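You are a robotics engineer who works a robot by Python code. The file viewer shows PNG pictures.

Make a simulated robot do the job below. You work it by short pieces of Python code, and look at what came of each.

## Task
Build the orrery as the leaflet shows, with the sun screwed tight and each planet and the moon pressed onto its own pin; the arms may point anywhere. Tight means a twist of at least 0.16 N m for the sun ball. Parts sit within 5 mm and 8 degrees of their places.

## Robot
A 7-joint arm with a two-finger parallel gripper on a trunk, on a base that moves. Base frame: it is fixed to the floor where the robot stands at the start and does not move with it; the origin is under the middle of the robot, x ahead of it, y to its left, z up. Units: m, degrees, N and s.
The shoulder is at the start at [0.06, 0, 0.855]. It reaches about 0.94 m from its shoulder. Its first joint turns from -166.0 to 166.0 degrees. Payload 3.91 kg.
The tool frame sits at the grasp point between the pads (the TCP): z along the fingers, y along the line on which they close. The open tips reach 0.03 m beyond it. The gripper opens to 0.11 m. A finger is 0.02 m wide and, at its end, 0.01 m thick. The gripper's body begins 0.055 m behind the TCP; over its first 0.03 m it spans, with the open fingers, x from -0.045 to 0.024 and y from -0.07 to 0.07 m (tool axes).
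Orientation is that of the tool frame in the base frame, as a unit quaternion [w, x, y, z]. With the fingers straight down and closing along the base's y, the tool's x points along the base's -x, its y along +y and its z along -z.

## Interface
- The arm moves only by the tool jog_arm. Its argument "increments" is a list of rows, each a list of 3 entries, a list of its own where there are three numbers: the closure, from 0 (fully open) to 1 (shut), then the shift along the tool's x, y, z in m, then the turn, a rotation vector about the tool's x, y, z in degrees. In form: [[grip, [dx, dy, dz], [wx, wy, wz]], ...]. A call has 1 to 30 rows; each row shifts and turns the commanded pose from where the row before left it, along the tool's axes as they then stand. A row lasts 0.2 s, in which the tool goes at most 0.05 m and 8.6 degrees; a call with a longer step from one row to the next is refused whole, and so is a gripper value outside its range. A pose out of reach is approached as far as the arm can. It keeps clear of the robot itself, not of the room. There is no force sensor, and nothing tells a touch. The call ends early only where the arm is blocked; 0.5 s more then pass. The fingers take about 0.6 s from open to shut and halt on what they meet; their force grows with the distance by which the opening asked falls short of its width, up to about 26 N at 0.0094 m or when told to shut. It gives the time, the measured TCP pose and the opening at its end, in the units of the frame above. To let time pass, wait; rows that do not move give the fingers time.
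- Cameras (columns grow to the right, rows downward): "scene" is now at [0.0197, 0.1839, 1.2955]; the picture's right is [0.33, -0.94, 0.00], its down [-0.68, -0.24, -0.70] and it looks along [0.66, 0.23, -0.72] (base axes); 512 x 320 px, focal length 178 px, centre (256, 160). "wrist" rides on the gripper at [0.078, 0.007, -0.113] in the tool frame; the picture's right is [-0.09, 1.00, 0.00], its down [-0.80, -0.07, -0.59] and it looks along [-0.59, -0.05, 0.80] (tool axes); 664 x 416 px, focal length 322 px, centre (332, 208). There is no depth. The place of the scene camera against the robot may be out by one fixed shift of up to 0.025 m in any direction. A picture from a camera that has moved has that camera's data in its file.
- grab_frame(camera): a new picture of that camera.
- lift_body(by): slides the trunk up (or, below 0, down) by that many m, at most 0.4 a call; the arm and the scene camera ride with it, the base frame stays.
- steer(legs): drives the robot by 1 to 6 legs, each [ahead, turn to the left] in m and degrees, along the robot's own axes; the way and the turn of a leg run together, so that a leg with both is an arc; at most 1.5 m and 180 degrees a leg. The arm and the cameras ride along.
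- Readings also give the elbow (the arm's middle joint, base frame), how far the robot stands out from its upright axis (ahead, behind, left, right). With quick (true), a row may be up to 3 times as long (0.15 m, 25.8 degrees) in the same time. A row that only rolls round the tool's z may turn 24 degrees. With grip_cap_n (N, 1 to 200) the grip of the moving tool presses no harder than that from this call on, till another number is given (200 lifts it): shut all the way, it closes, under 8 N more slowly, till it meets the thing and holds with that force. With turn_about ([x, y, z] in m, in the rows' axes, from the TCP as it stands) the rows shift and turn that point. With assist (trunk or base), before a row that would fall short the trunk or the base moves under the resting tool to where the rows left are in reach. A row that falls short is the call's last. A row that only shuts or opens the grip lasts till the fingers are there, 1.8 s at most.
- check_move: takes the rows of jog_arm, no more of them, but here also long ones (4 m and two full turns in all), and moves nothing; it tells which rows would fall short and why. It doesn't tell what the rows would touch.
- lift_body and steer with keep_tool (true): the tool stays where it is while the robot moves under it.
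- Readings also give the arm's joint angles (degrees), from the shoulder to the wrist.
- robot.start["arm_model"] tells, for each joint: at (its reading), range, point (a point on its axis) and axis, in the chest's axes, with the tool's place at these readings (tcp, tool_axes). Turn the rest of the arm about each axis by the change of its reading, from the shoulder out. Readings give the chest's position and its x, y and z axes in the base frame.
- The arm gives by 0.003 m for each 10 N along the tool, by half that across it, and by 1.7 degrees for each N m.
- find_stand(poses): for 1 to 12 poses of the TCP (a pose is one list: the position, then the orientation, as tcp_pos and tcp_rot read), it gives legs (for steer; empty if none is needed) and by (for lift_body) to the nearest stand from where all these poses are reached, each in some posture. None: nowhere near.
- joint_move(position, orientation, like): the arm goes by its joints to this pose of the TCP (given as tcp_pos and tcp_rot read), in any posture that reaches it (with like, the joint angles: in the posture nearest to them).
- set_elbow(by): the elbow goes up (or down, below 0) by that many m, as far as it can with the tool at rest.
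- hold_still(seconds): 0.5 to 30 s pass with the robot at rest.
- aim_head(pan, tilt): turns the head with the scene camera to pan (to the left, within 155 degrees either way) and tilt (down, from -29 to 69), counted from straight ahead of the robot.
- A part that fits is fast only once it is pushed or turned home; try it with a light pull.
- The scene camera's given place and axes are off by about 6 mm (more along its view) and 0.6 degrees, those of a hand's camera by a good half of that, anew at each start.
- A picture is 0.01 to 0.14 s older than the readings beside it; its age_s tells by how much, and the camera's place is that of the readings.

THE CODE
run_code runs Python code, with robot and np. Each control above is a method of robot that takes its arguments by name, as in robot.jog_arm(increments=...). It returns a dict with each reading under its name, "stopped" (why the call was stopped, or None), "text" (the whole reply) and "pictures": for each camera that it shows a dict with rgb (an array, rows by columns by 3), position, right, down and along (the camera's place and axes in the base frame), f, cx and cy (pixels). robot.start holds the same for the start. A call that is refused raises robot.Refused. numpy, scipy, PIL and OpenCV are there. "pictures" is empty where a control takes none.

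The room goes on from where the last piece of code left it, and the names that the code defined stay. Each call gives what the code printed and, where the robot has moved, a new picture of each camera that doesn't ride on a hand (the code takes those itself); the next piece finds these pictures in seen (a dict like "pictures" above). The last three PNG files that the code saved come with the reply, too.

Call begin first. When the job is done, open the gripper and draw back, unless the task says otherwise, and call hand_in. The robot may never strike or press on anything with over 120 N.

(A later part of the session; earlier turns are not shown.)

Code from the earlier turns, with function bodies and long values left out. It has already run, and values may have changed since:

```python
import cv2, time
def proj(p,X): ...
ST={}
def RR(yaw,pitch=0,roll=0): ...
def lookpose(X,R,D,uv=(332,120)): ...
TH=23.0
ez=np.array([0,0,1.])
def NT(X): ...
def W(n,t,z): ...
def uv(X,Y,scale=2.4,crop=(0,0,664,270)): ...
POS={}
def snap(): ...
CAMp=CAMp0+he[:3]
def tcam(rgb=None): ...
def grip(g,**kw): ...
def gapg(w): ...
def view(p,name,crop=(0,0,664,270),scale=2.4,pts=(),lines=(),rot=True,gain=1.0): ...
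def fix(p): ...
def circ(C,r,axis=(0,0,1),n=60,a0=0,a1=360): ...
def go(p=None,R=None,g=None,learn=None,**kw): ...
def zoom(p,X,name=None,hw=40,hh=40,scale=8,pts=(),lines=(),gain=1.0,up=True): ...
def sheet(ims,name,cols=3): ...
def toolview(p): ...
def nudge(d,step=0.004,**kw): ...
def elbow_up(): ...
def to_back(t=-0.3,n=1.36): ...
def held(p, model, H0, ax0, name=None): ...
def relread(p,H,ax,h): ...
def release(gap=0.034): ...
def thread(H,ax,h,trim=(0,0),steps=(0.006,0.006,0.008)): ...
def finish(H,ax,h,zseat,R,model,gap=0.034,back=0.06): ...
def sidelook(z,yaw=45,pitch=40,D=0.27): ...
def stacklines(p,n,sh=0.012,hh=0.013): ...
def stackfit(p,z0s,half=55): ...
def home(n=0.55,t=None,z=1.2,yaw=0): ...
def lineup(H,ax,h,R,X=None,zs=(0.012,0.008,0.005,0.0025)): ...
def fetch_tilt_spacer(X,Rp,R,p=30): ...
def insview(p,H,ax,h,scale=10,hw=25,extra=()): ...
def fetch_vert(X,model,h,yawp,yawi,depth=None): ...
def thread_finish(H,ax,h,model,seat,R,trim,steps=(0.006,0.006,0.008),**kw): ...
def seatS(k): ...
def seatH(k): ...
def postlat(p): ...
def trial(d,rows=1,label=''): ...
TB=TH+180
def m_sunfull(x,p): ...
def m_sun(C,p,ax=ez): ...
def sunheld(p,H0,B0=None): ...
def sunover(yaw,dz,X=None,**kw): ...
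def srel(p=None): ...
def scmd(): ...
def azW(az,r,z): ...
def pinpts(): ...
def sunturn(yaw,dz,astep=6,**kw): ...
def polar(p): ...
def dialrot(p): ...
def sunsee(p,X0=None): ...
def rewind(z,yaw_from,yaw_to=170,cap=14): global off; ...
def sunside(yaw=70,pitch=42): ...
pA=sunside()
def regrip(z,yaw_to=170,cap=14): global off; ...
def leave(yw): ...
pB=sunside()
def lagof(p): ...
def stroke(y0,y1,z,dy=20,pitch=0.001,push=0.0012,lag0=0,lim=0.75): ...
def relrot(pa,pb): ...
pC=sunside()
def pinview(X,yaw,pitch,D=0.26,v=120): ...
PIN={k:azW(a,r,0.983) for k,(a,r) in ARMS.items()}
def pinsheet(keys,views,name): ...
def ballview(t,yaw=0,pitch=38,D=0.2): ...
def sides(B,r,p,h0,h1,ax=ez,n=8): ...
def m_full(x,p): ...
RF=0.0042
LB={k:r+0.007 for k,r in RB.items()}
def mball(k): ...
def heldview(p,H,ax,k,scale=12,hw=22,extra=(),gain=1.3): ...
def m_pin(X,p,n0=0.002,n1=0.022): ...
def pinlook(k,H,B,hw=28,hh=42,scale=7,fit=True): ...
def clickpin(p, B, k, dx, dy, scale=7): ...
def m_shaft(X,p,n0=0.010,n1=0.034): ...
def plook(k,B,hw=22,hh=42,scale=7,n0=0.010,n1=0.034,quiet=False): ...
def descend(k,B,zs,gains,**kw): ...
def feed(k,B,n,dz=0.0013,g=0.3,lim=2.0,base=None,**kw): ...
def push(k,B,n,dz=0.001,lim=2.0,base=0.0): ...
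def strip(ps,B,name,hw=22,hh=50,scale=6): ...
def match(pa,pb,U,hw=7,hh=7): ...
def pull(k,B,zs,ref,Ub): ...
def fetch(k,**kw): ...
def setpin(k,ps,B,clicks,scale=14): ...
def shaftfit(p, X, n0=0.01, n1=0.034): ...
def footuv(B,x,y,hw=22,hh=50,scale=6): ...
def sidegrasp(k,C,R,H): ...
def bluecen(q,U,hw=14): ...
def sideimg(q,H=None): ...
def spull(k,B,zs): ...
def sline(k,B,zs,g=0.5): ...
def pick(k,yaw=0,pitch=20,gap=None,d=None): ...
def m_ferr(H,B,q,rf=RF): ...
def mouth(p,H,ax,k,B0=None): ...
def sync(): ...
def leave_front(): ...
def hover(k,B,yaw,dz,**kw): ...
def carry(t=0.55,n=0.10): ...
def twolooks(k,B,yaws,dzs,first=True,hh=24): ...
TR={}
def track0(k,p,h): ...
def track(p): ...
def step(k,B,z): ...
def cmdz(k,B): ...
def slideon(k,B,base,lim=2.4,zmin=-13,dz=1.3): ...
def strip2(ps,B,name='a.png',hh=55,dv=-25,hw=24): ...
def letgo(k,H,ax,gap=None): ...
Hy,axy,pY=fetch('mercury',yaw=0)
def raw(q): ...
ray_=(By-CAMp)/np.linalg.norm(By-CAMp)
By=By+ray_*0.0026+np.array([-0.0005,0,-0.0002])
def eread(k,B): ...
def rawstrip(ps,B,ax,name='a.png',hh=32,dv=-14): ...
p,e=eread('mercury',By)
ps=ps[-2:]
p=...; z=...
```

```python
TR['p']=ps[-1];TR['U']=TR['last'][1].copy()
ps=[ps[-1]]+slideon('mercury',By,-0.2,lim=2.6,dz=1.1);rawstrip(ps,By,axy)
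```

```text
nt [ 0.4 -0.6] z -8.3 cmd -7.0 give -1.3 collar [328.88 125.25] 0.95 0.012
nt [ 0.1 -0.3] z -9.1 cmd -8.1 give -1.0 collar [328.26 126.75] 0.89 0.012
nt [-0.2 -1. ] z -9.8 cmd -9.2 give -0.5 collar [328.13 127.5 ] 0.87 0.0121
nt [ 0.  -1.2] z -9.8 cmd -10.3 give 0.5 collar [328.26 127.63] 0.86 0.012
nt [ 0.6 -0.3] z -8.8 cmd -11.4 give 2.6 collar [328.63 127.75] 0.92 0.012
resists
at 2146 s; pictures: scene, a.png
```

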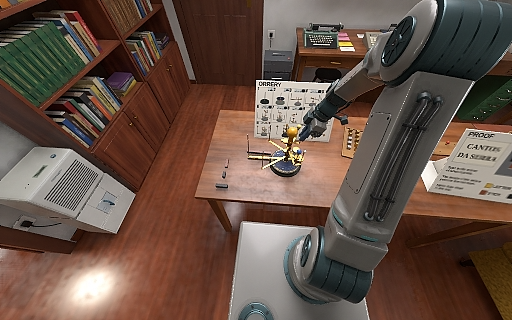

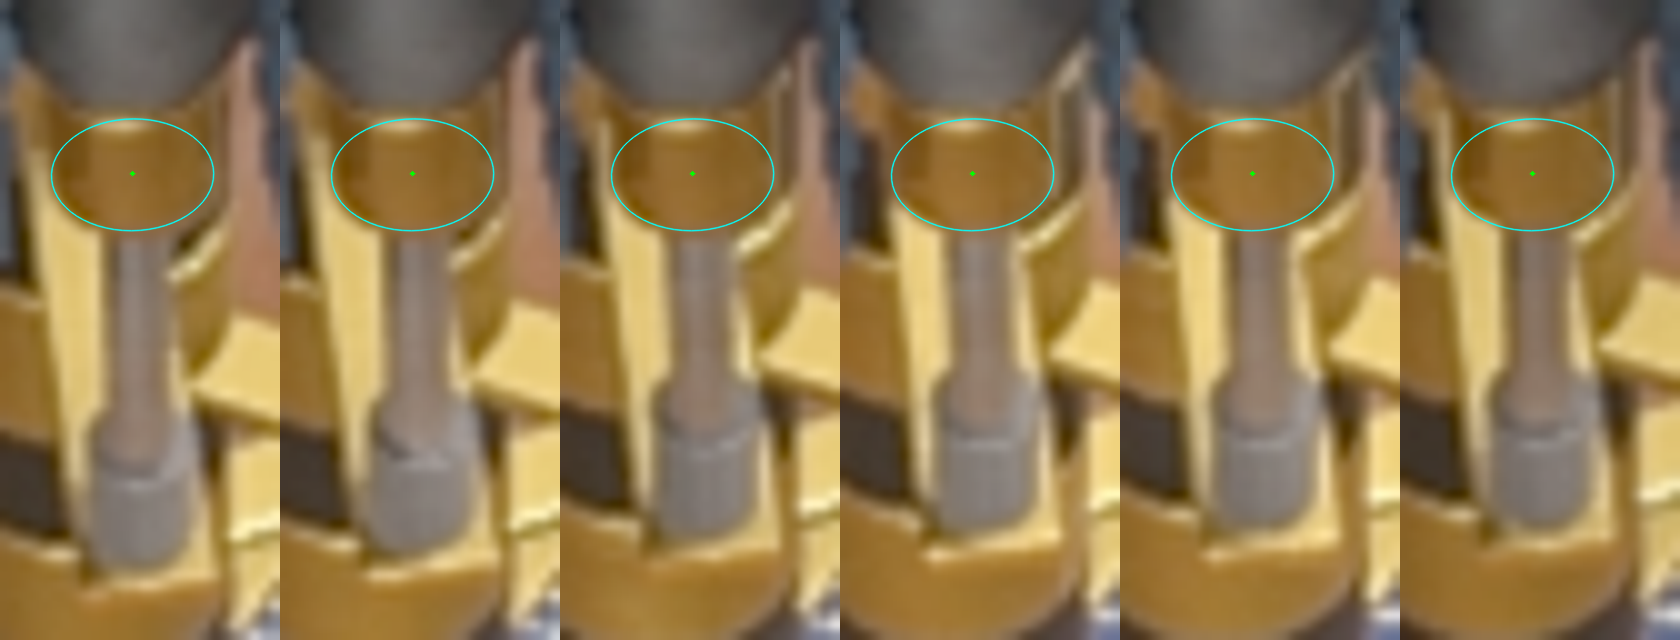

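```python
ps=[step('mercury',By,z)[0] for z in (-12.5,-13.5,-11.5,-9.5,-8.3,-7.3)]
rawstrip(ps,By,axy)
```

```text
nt [ 0.5 -0.7] z -9.4 cmd -12.5 give 3.1 collar [328.76 127.63] 0.95 0.012
nt [ 0.5 -0.8] z -9.5 cmd -13.5 give 4.0 collar [328.88 127.75] 0.94 0.0121
nt [-0.2 -0.9] z -9.0 cmd -11.5 give 2.5 collar [328.76 127.88] 0.91 0.012
nt [ 0.3 -1. ] z -9.3 cmd -9.5 give 0.2 collar [328.63 127.13] 0.88 0.012
nt [ 0.3 -0.9] z -9.0 cmd -8.3 give -0.7 collar [328.63 127.13] 0.89 0.012
nt [1.1 0.4] z -7.9 cmd -7.3 give -0.6 collar [328.76 126.13] 0.89 0.012
at 2150 s; pictures: scene, a.png
```

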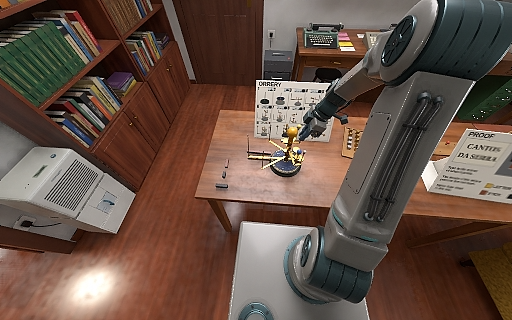

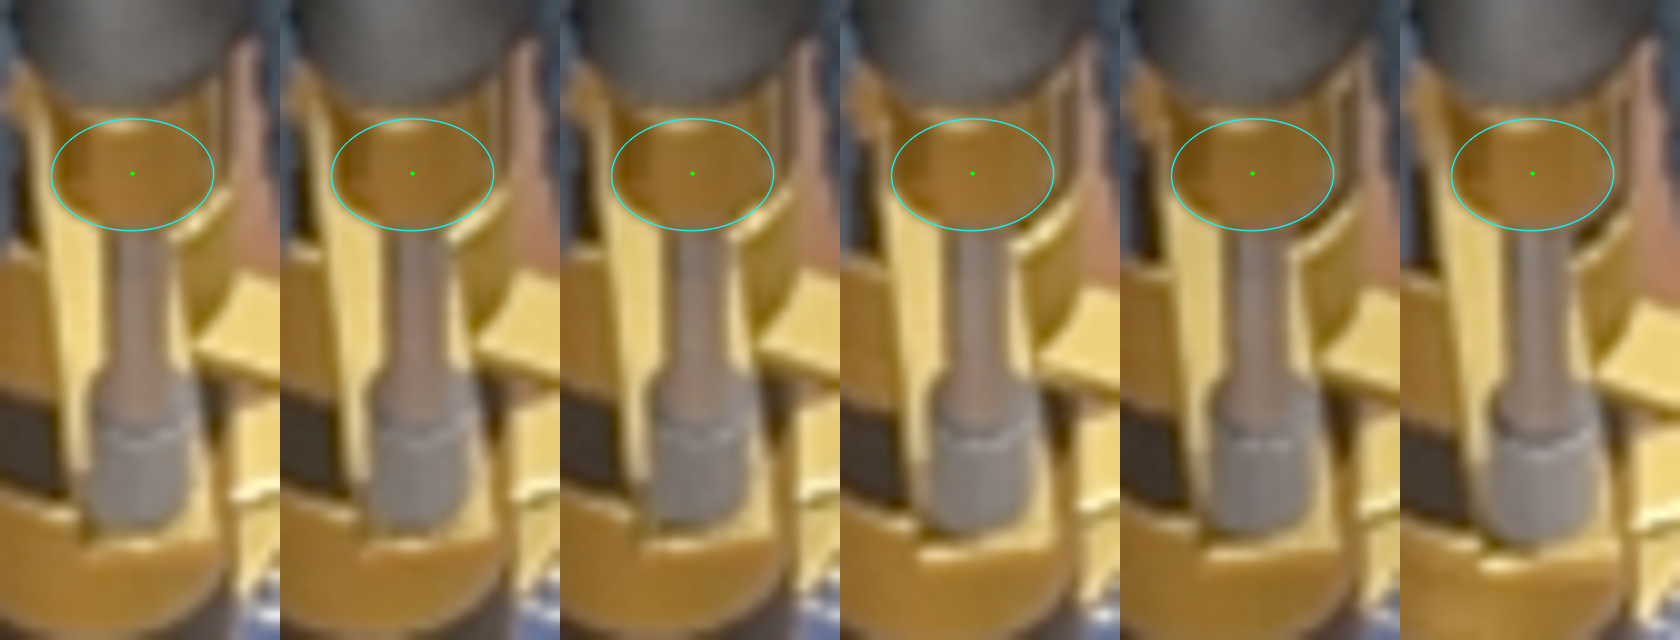

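```python
nudge(W(0,0.0007,0.001),step=0.001);p,e=eread('mercury',By);ps=ps[-2:]+[p]
ps+=[step('mercury',By,z)[0] for z in (-5.4,)]
rawstrip(ps,By,axy)
```

```text
nt z [-0.3  0.3 -6.9] cmd z -6.3 collar [328.51 125.75]
nt [-0.3  0.5] z -6.3 cmd -5.4 give -0.9 collar [328.51 125.25] 0.79 0.012
at 2151 s; pictures: scene, a.png
```

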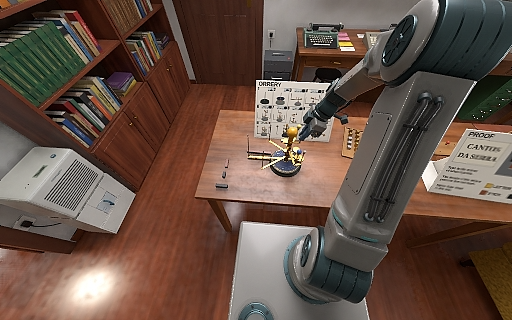

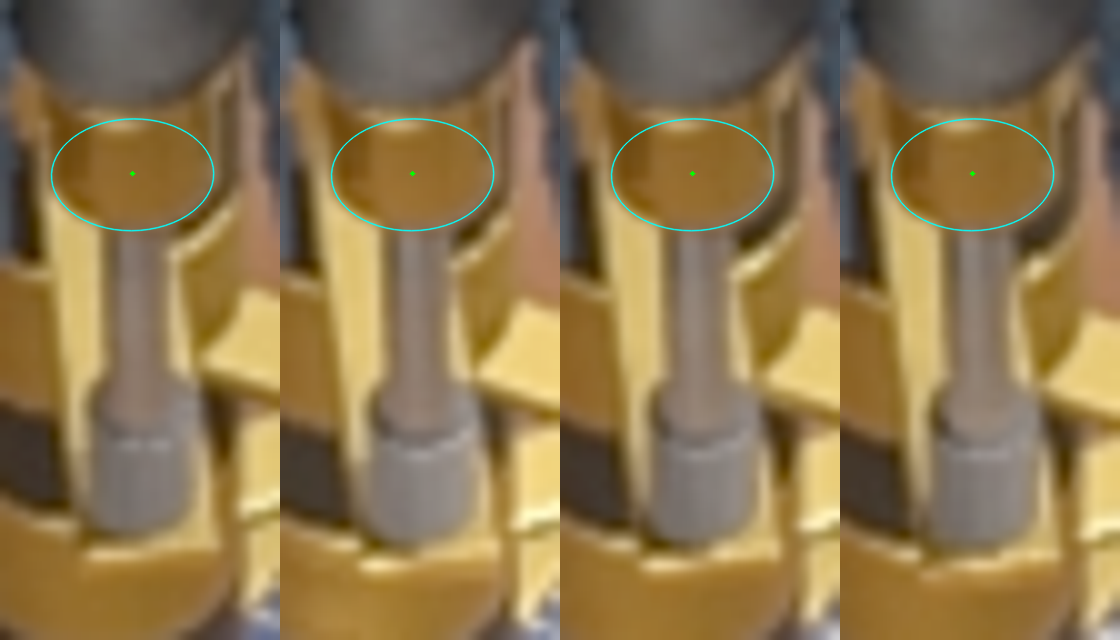

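```python
TR['p']=ps[-1];TR['U']=TR['last'][1].copy()
nudge(W(0,-0.0004,0.001),step=0.001);p,e=eread('mercury',By);ps.append(p)
rawstrip(ps,By,axy)
```

```text
nt z [ 0.1  0.6 -6.4] cmd z -4.4 collar [328.51 124.75]
at 2151 s; pictures: scene, a.png
```

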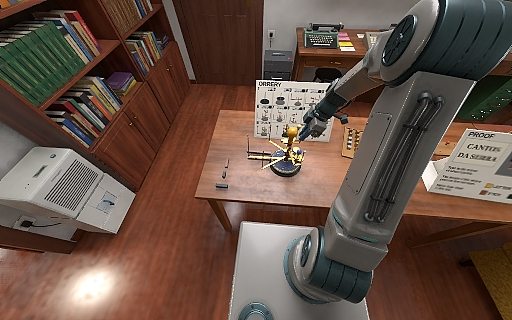

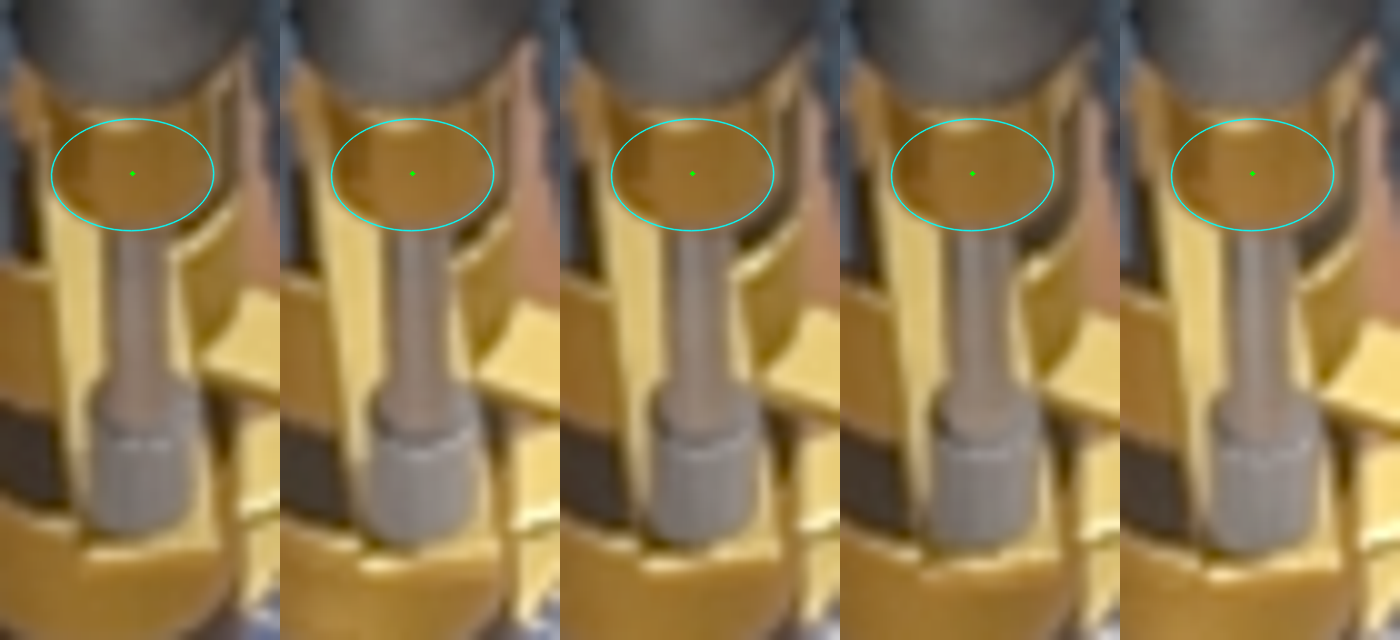

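```python
ps=[step('mercury',By,z)[0] for z in (-6.0,-4.6,-6.0,-4.5)]
rawstrip(ps,By,axy)
```

```text
nt [0.8 0.5] z -6.3 cmd -6.0 give -0.3 collar [328.51 125.38] 0.97 0.012
nt [0.7 1.3] z -6.2 cmd -4.6 give -1.6 collar [328.51 124.63] 0.97 0.012
nt [1.8 1.3] z -5.4 cmd -6.0 give 0.6 collar [328.88 124.5 ] 0.87 0.012
nt [1.4 1.1] z -5.4 cmd -4.5 give -0.9 collar [328.63 124.5 ] 0.93 0.012
at 2154 s; pictures: scene, a.png
```

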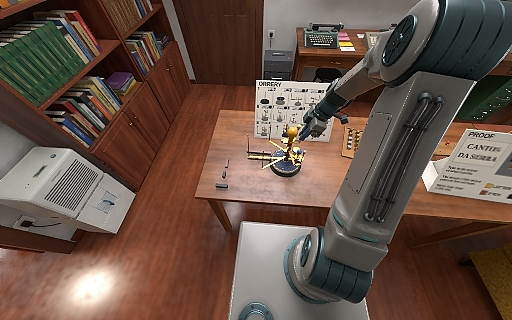

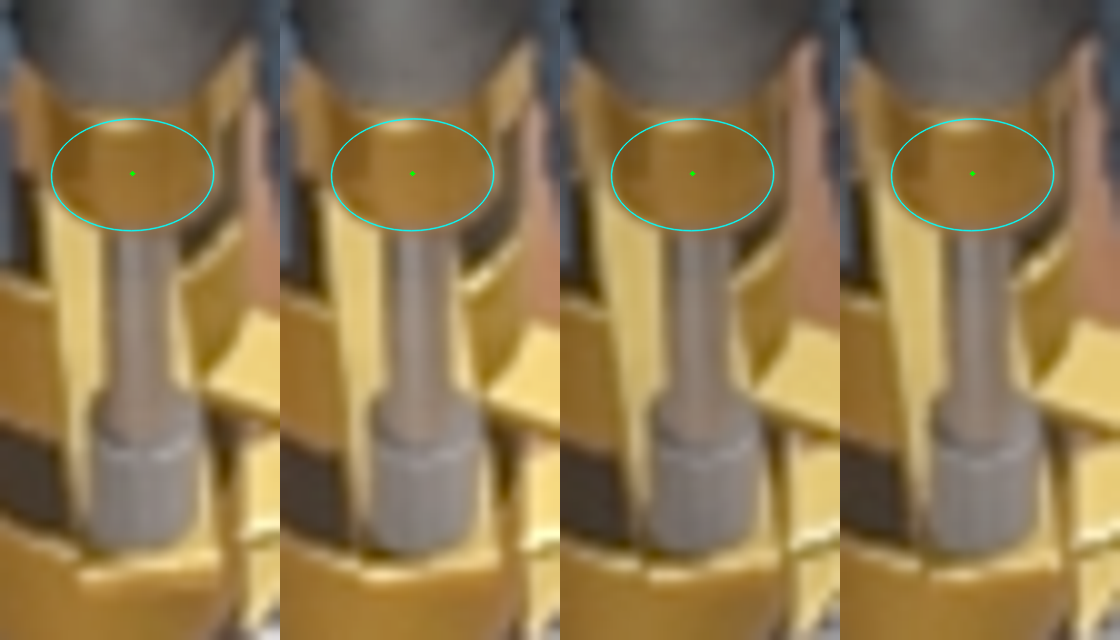

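```python
p,_=step('mercury',By,-7.2);print('held collar-ball',TR['last'][1]-proj(tcam(),held(p,mball('mercury'),Hy,axy)[0]))
release(0.025);p=fix(snap());V,q=track(p);H2=held(p,mball('mercury'),Hy,axy)[0];print('released',H2*1000,V-proj(tcam(),H2))
u=-ST['cR'][:,2];nudge(u*0.012+W(0,-0.003,0),step=0.003);nudge(u*0.025+W(0,-0.008,0),step=0.008)
pYend=fix(snap())
go(ST['cp']+ez*0.05,step=0.02)
pD=sunside()
view(pD,'b.png');view(pYend,'c.png')
ims=[]
for k in ('mercury','venus'):
    for q in (pA,pB,pC,pD): ims.append(zoom(q,PIN[k]-ez*(0.012 if k=='mercury' else 0.022),hw=16,hh=50,scale=7,up=False,gain=1.2))
sheet(ims,'a.png',8)
```

```text
nt [0.2 0.9] z -7.7 cmd -7.2 give -0.5 collar [328.51 125.38] 0.97 0.012
held collar-ball [ -3.1584 -50.464 ]
released [ 0.0342 -0.0115 19.8318] [ -2.7213 -50.3256]
[0.6499 0.4989 1.0557] [0.6567 0.5177 1.0334] [31.7, 23.3, 11.9, 120.9, 51.8, 50.3, -129.8]
at 2163 s; pictures: scene, b.png, c.png, a.png
```

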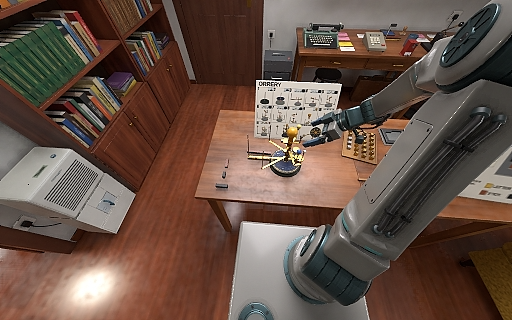

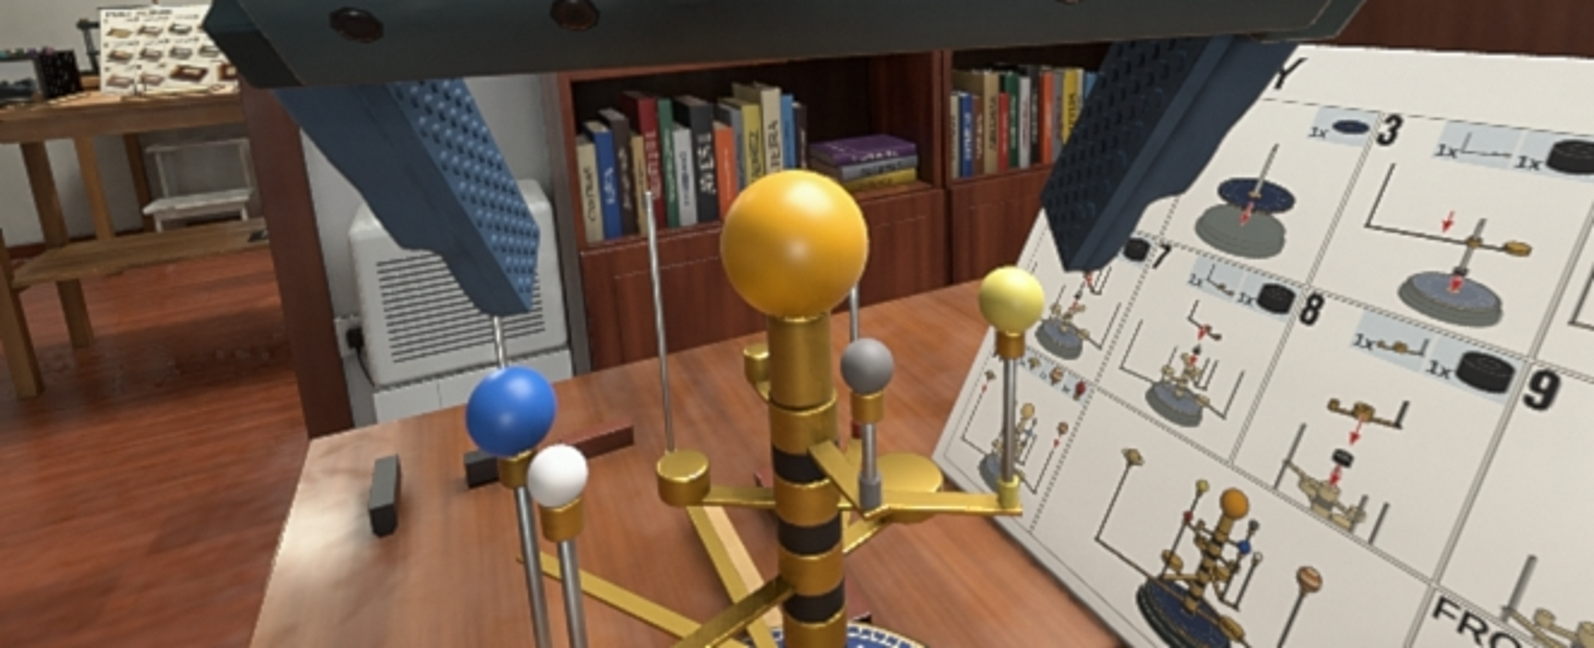

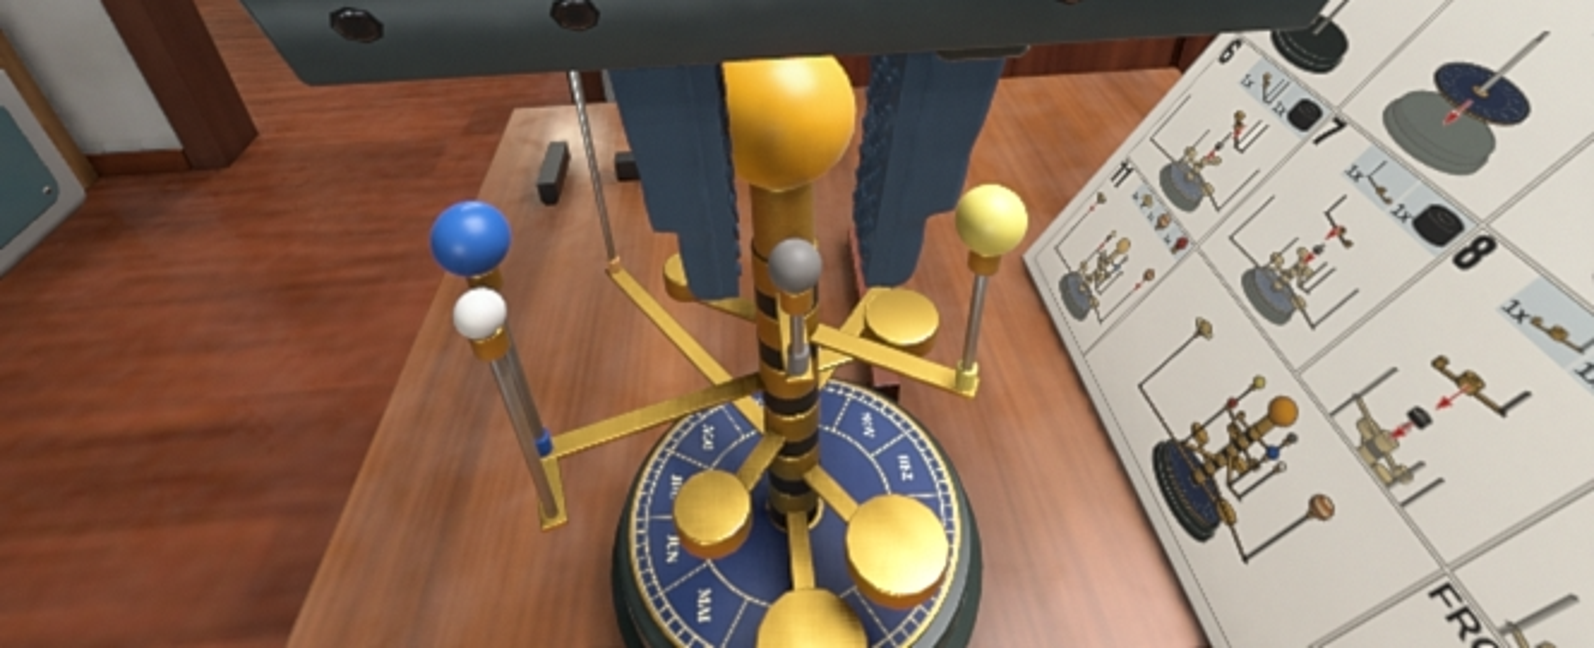

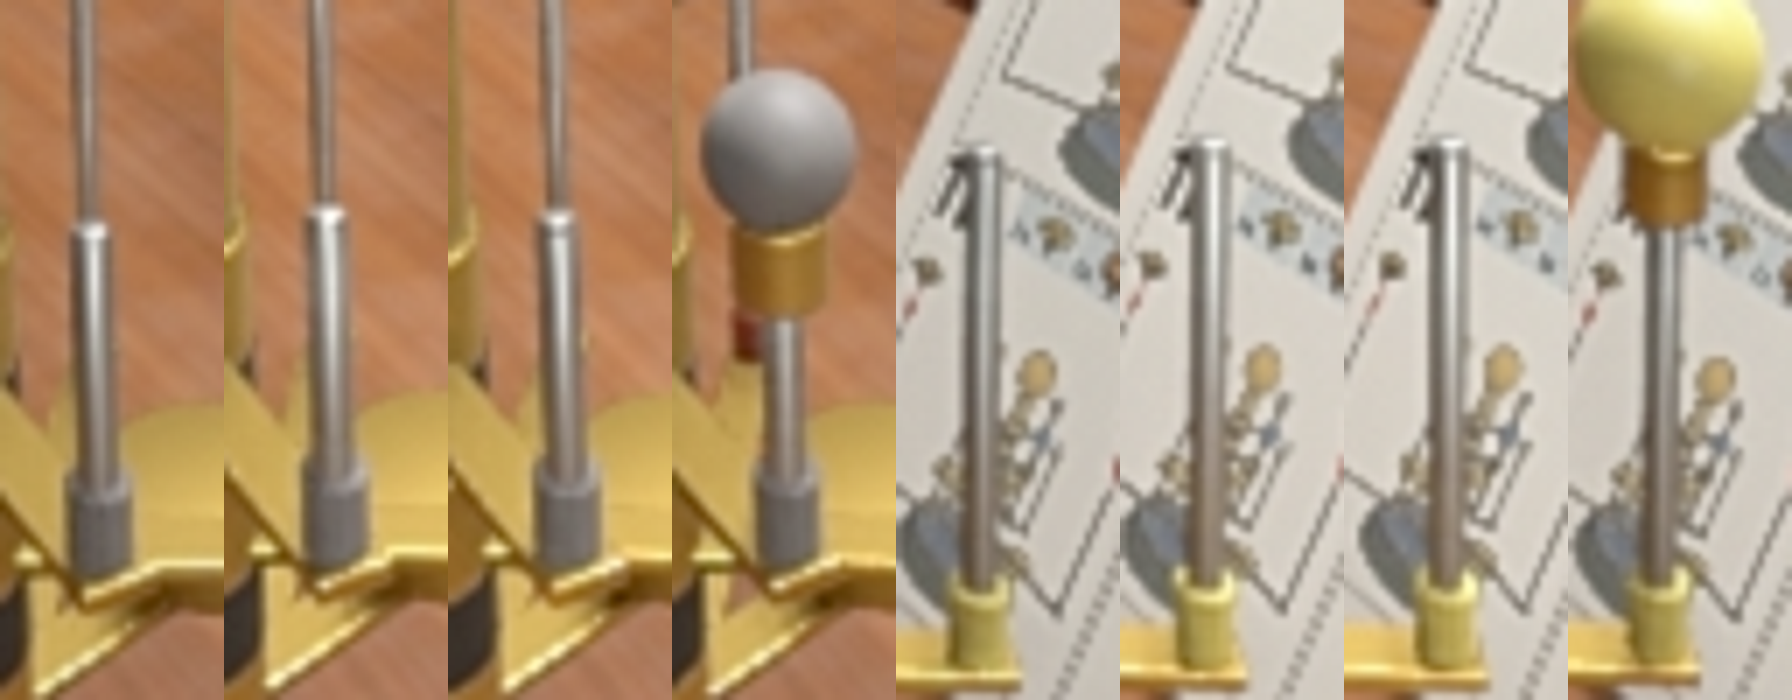

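```python
for k,dpx in (('mercury',102/7),('venus',79/7)):
    X=PIN[k];a=pD['position']-X;a[2]=0;a/=np.linalg.norm(a)
    f=lambda d:(proj(pD,X)-proj(pD,X-ez*d+a*RF))[1]
    ds=np.linspace(0.003,0.011,81);print(k,np.interp(dpx,[f(d) for d in ds],ds)*1000, 'px/mm',f(0.007)-f(0.006))
ims=[]
for q in (pB,pC,pD): ims.append(zoom(q,(PIN['earth']+PIN['moon'])/2-ez*0.03,hw=35,hh=75,scale=7,up=False,gain=1.2))
sheet(ims,'a.png',3)
```

```text
mercury 7.3602913056902075 px/mm 1.4839214981618767
venus 6.522478130200349 px/mm 1.3200337883337454
at 2163 s; pictures: a.png
```

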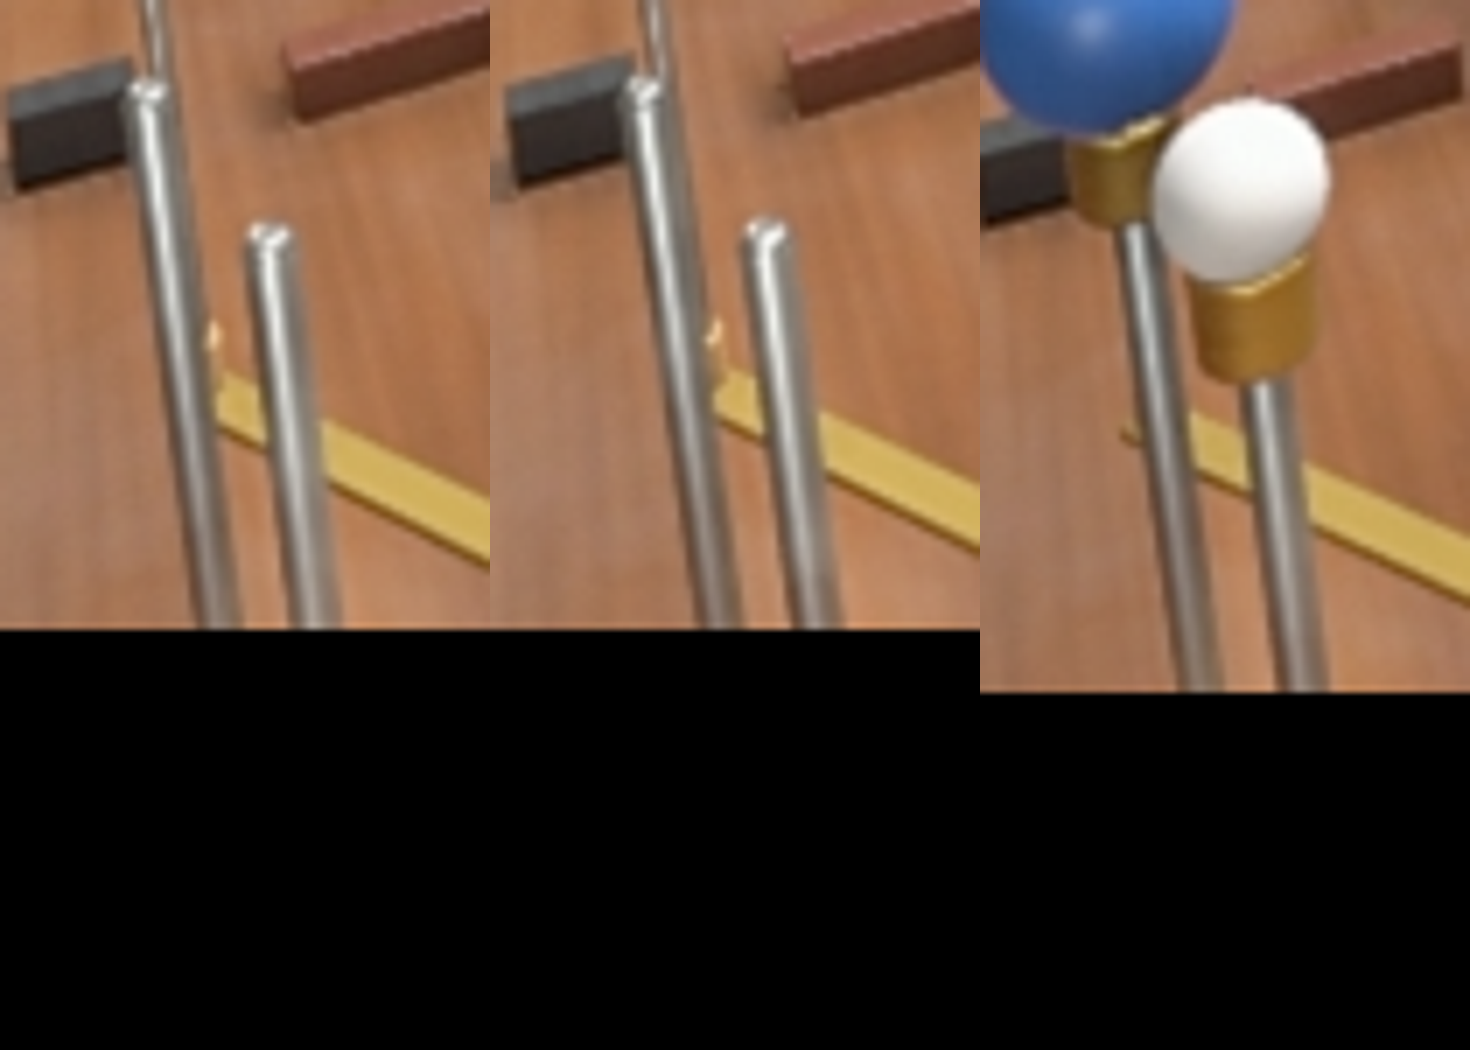

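```python
Cy=W(0.6785,0.5322,0.9915);Rp=RR(TH+90,45);Hp=np.array([0,0,0.0195])
go(ST['cp']+W(0,-0.03,0.02),step=0.015)
go(Cy-Rp@Hp-Rp[:,2]*0.055,Rp,g=gapg(0.027),step=0.015);print(ST['q'])
pT2=fix(snap())
pR,Cy2=sidegrasp('mercury',Cy,Rp,Hp);print(NT(Cy2))
view(pR,'b.png')
grip(1.0,grip_cap_n=200);pG=fix(snap())
Hq=held(pG,mball('mercury'),pR['R'].T@(Cy2-pR['P']),ez)[0];print(Hq,ST['gap'])
Bq=Hq+Rp.T@(-ez*LB['mercury'])
def sstrip(ps,H,name='a.png',hw=20,hh=48,dv=-28,scale=7):
    U=proj(tcam(),H)+[0,dv];ps=ps[-7:];sheet([zoom(q,U,hw=hw,hh=hh,scale=scale,up=False,gain=1.4) for q in ps],name,len(ps))
sstrip([pR,pG],Hq)
print(NT(pG['P']+pG['R']@Bq-PIN['mercury'])*1000,cmdz('mercury',Bq))
```

```text
[31.3, 34.8, 12.5, 104.1, 38.5, 65.7, -133.9]
ball in tool [ 0.2  0.1 20.9]
[0.6792 0.5322 0.9923]
[-0.0003  0.0001  0.0206] 0.0122
[ 1.0531 -0.2055 -5.2967] -7.0354026747824205
at 2169 s; pictures: scene, b.png, a.png
```

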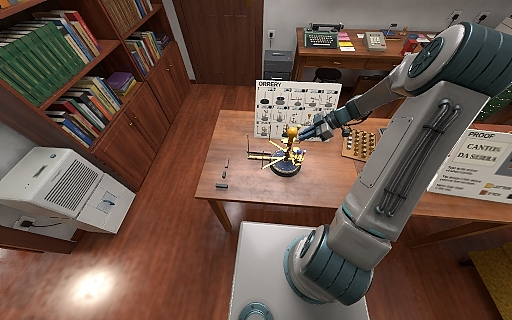

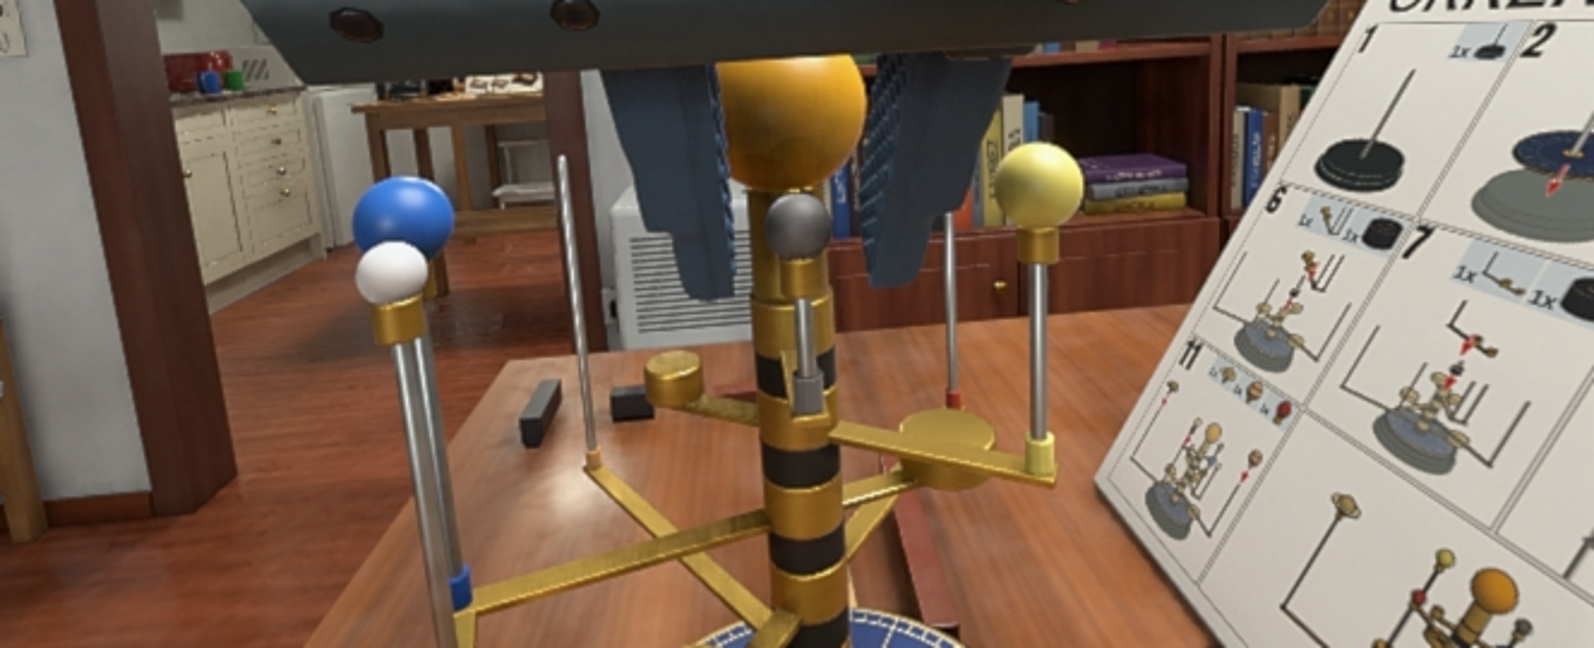

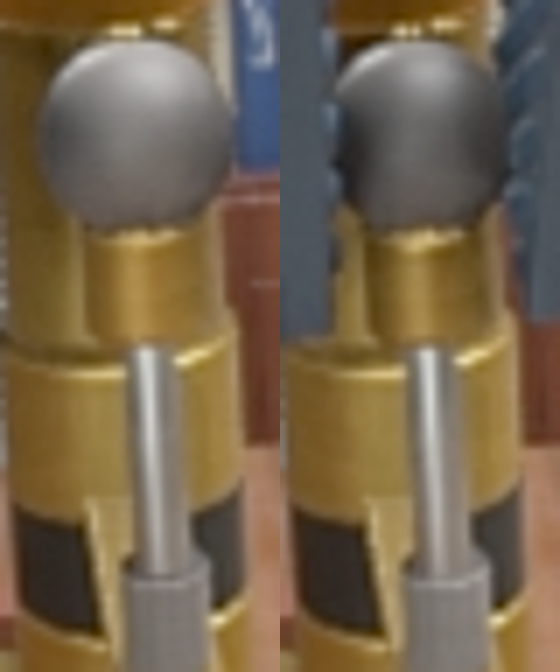

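```python
def tmatch(pa,pb,U,Ul=None,hw=7,hh=8,S=8,rng=9):
    ga=cv2.cvtColor(pa['rgb'],cv2.COLOR_RGB2GRAY).astype(np.float32);gb=cv2.cvtColor(pb['rgb'],cv2.COLOR_RGB2GRAY).astype(np.float32)
    Ul=U if Ul is None else Ul
    def patch(g,c,w,h): 
        M=np.array([[1/S,0,c[0]-0.5-w],[0,1/S,c[1]-0.5-h]]);return cv2.warpAffine(g,M,(2*w*S+1,2*h*S+1),flags=cv2.INTER_CUBIC|cv2.WARP_INVERSE_MAP)
    r=cv2.matchTemplate(patch(gb,Ul,hw+rng,hh+rng),patch(ga,U,hw,hh),cv2.TM_CCOEFF_NORMED)
    j=np.unravel_index(r.argmax(),r.shape);return Ul+np.array([j[1],j[0]])/S-rng,r.max()
Ucol=np.array(uv(807,388));Ustk=np.array(uv(803,490))
def tstep(k,B,z,ref,Us):
    c=cmdz(k,B);nudge([0,0,(z-c)/1000],step=0.001);p=fix(snap());e=(p['P']+p['R']@B-PIN[k])*1000
    d=[tmatch(ref,p,U,hw=w,hh=h)[0]-U for U,w,h in Us]
    print('nt',NT(e)[:2].round(1),'z',round(e[2],1),'cmd',round(z,1),'give',round(e[2]-z,1),'moves',[x.round(2).tolist() for x in d]);return p
Us=[(Ucol,6,9),(Ustk,18,9)]
ps=[pG]+[tstep('mercury',Bq,z,pG,Us) for z in (-6.2,-5.4,-4.6)]
sstrip(ps,Hq)
```

```text
nt [0.5 0.3] z -6.2 cmd -6.2 give 0.0 moves [[0.12, -0.12], [-0.12, -0.88]]
nt [1.5 0.1] z -6.4 cmd -5.4 give -1.0 moves [[0.0, -0.25], [-0.12, -2.0]]
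nt [1.5 0.3] z -6.2 cmd -4.6 give -1.6 moves [[0.0, -0.38], [0.0, -2.5]]
at 2171 s; pictures: scene, a.png
```

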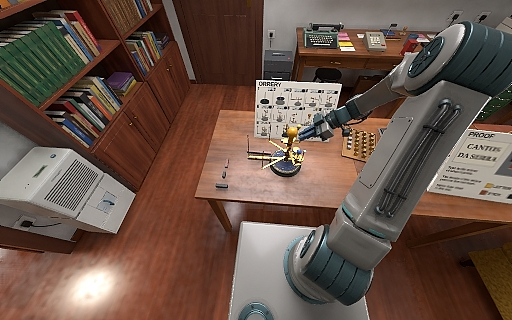

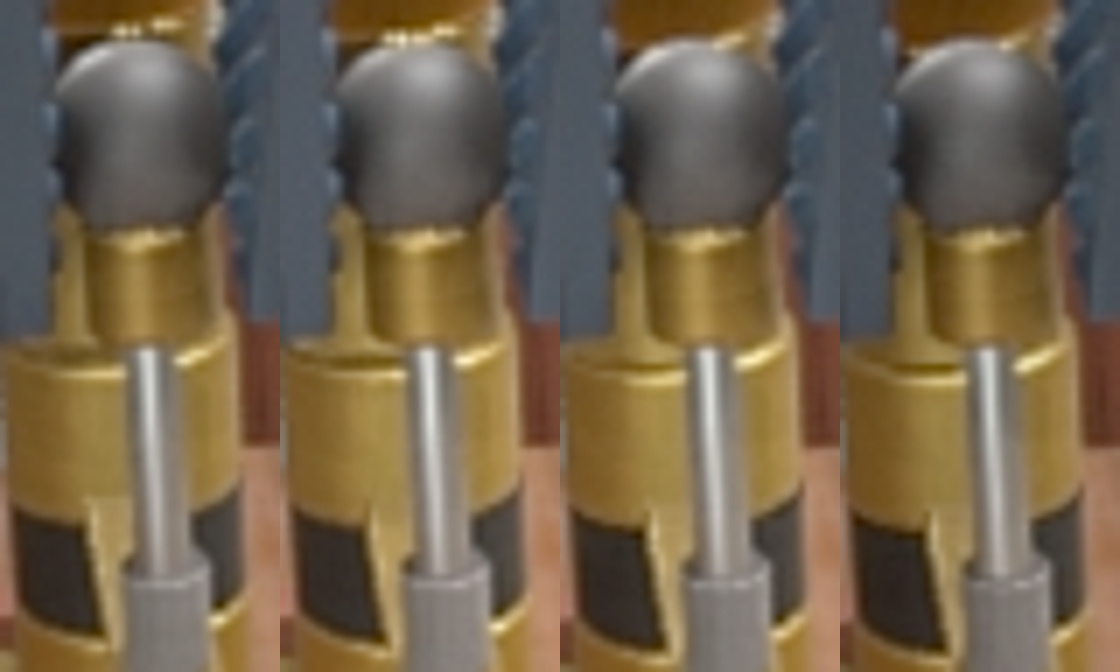

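```python
ps=[tstep('mercury',Bq,z,pG,Us) for z in (-6.0,-7.2)]
release(0.026);p=fix(snap());ps.append(p);print([(tmatch(pR,p,U,hw=w,hh=h)[0]-U).round(2) for U,w,h in Us+[(proj(tcam(),Hq),16,16)]])
nudge(-Rp[:,2]*0.015,step=0.004);nudge(-Rp[:,2]*0.035,step=0.01)
sstrip([pR]+ps,Hq)
go(ST['cp']+ez*0.08,step=0.02);go(W(0.66,0.50,1.16),RR(TH+80,0),step=0.02);elbow_up();print(ST['q'])
```

```text
nt [0.7 0.8] z -5.7 cmd -6.0 give 0.3 moves [[0.0, -0.5], [0.25, -1.62]]
nt [0.3 1.1] z -5.8 cmd -7.2 give 1.4 moves [[0.0, -0.5], [-0.5, -1.88]]
[array([ 0.12, -1.25]), array([ 0., -1.]), array([ 0.  , -1.25])]
[8.7, 13.2, 6.7, 104.4, -1.7, 62.3, -81.5]
at 2179 s; pictures: scene, a.png
```

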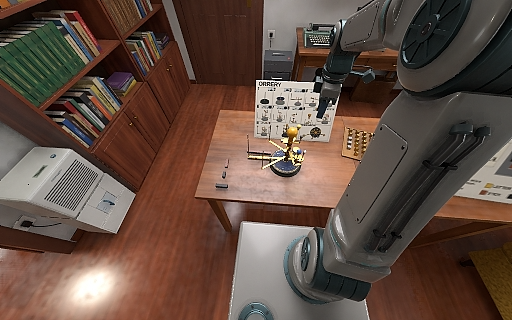

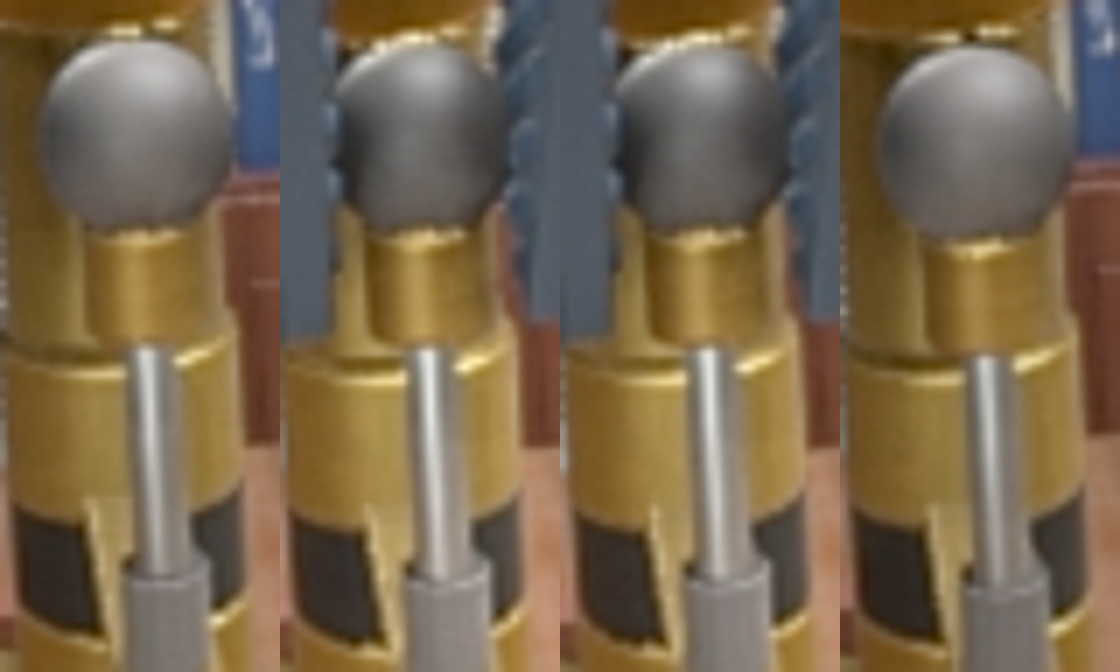

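```python
leave_front();to_back(t=-0.25,n=1.50)
go(W(0.93,-0.22,1.05),RR(TB,10),g=0.0,step=0.03);elbow_up()
VSat=[]
for yw,pt,D in [(0,50,0.2),(0,20,0.19),(0,0,0.19)]:
    R=RR(TB+yw,pt);P=lookpose(POS['saturn'],R,D,uv=(332,130));tip=P+R@[0,0,0.03];print(NT(tip),NT(P+R@CAMp));assert tip[2]>0.826
    go(P,R,step=0.02);VSat.append(fix(snap()));print(ST['q'])
sheet([zoom(q,POS['saturn'],hw=50,hh=50,scale=6,up=False,gain=1.2) for q in VSat],'a.png',3);view(VSat[0],'b.png');
```

```text
[0.1, -26.8, -0.2, 133.1, 0.0, 73.5, -0.5] [0.4186 0.5227 1.2203]
base [   1.502   -0.244 -179.8  ]
[ 0.9012 -0.2161  0.8389] [ 1.0635 -0.225   0.8714]
[12.3, 52.4, 8.3, 127.6, -2.0, -49.3, -7.9]
[ 0.8771 -0.2156  0.8421] [ 1.0014 -0.2245  0.9514]
[4.8, 47.2, 1.5, 108.1, 5.2, 4.6, -8.9]
[ 0.8664 -0.2156  0.8418] [ 0.9458 -0.2245  0.987 ]
[1.2, 54.0, -3.0, 87.3, 3.9, 39.0, -6.2]
at 2236 s; pictures: scene, a.png, b.png
```

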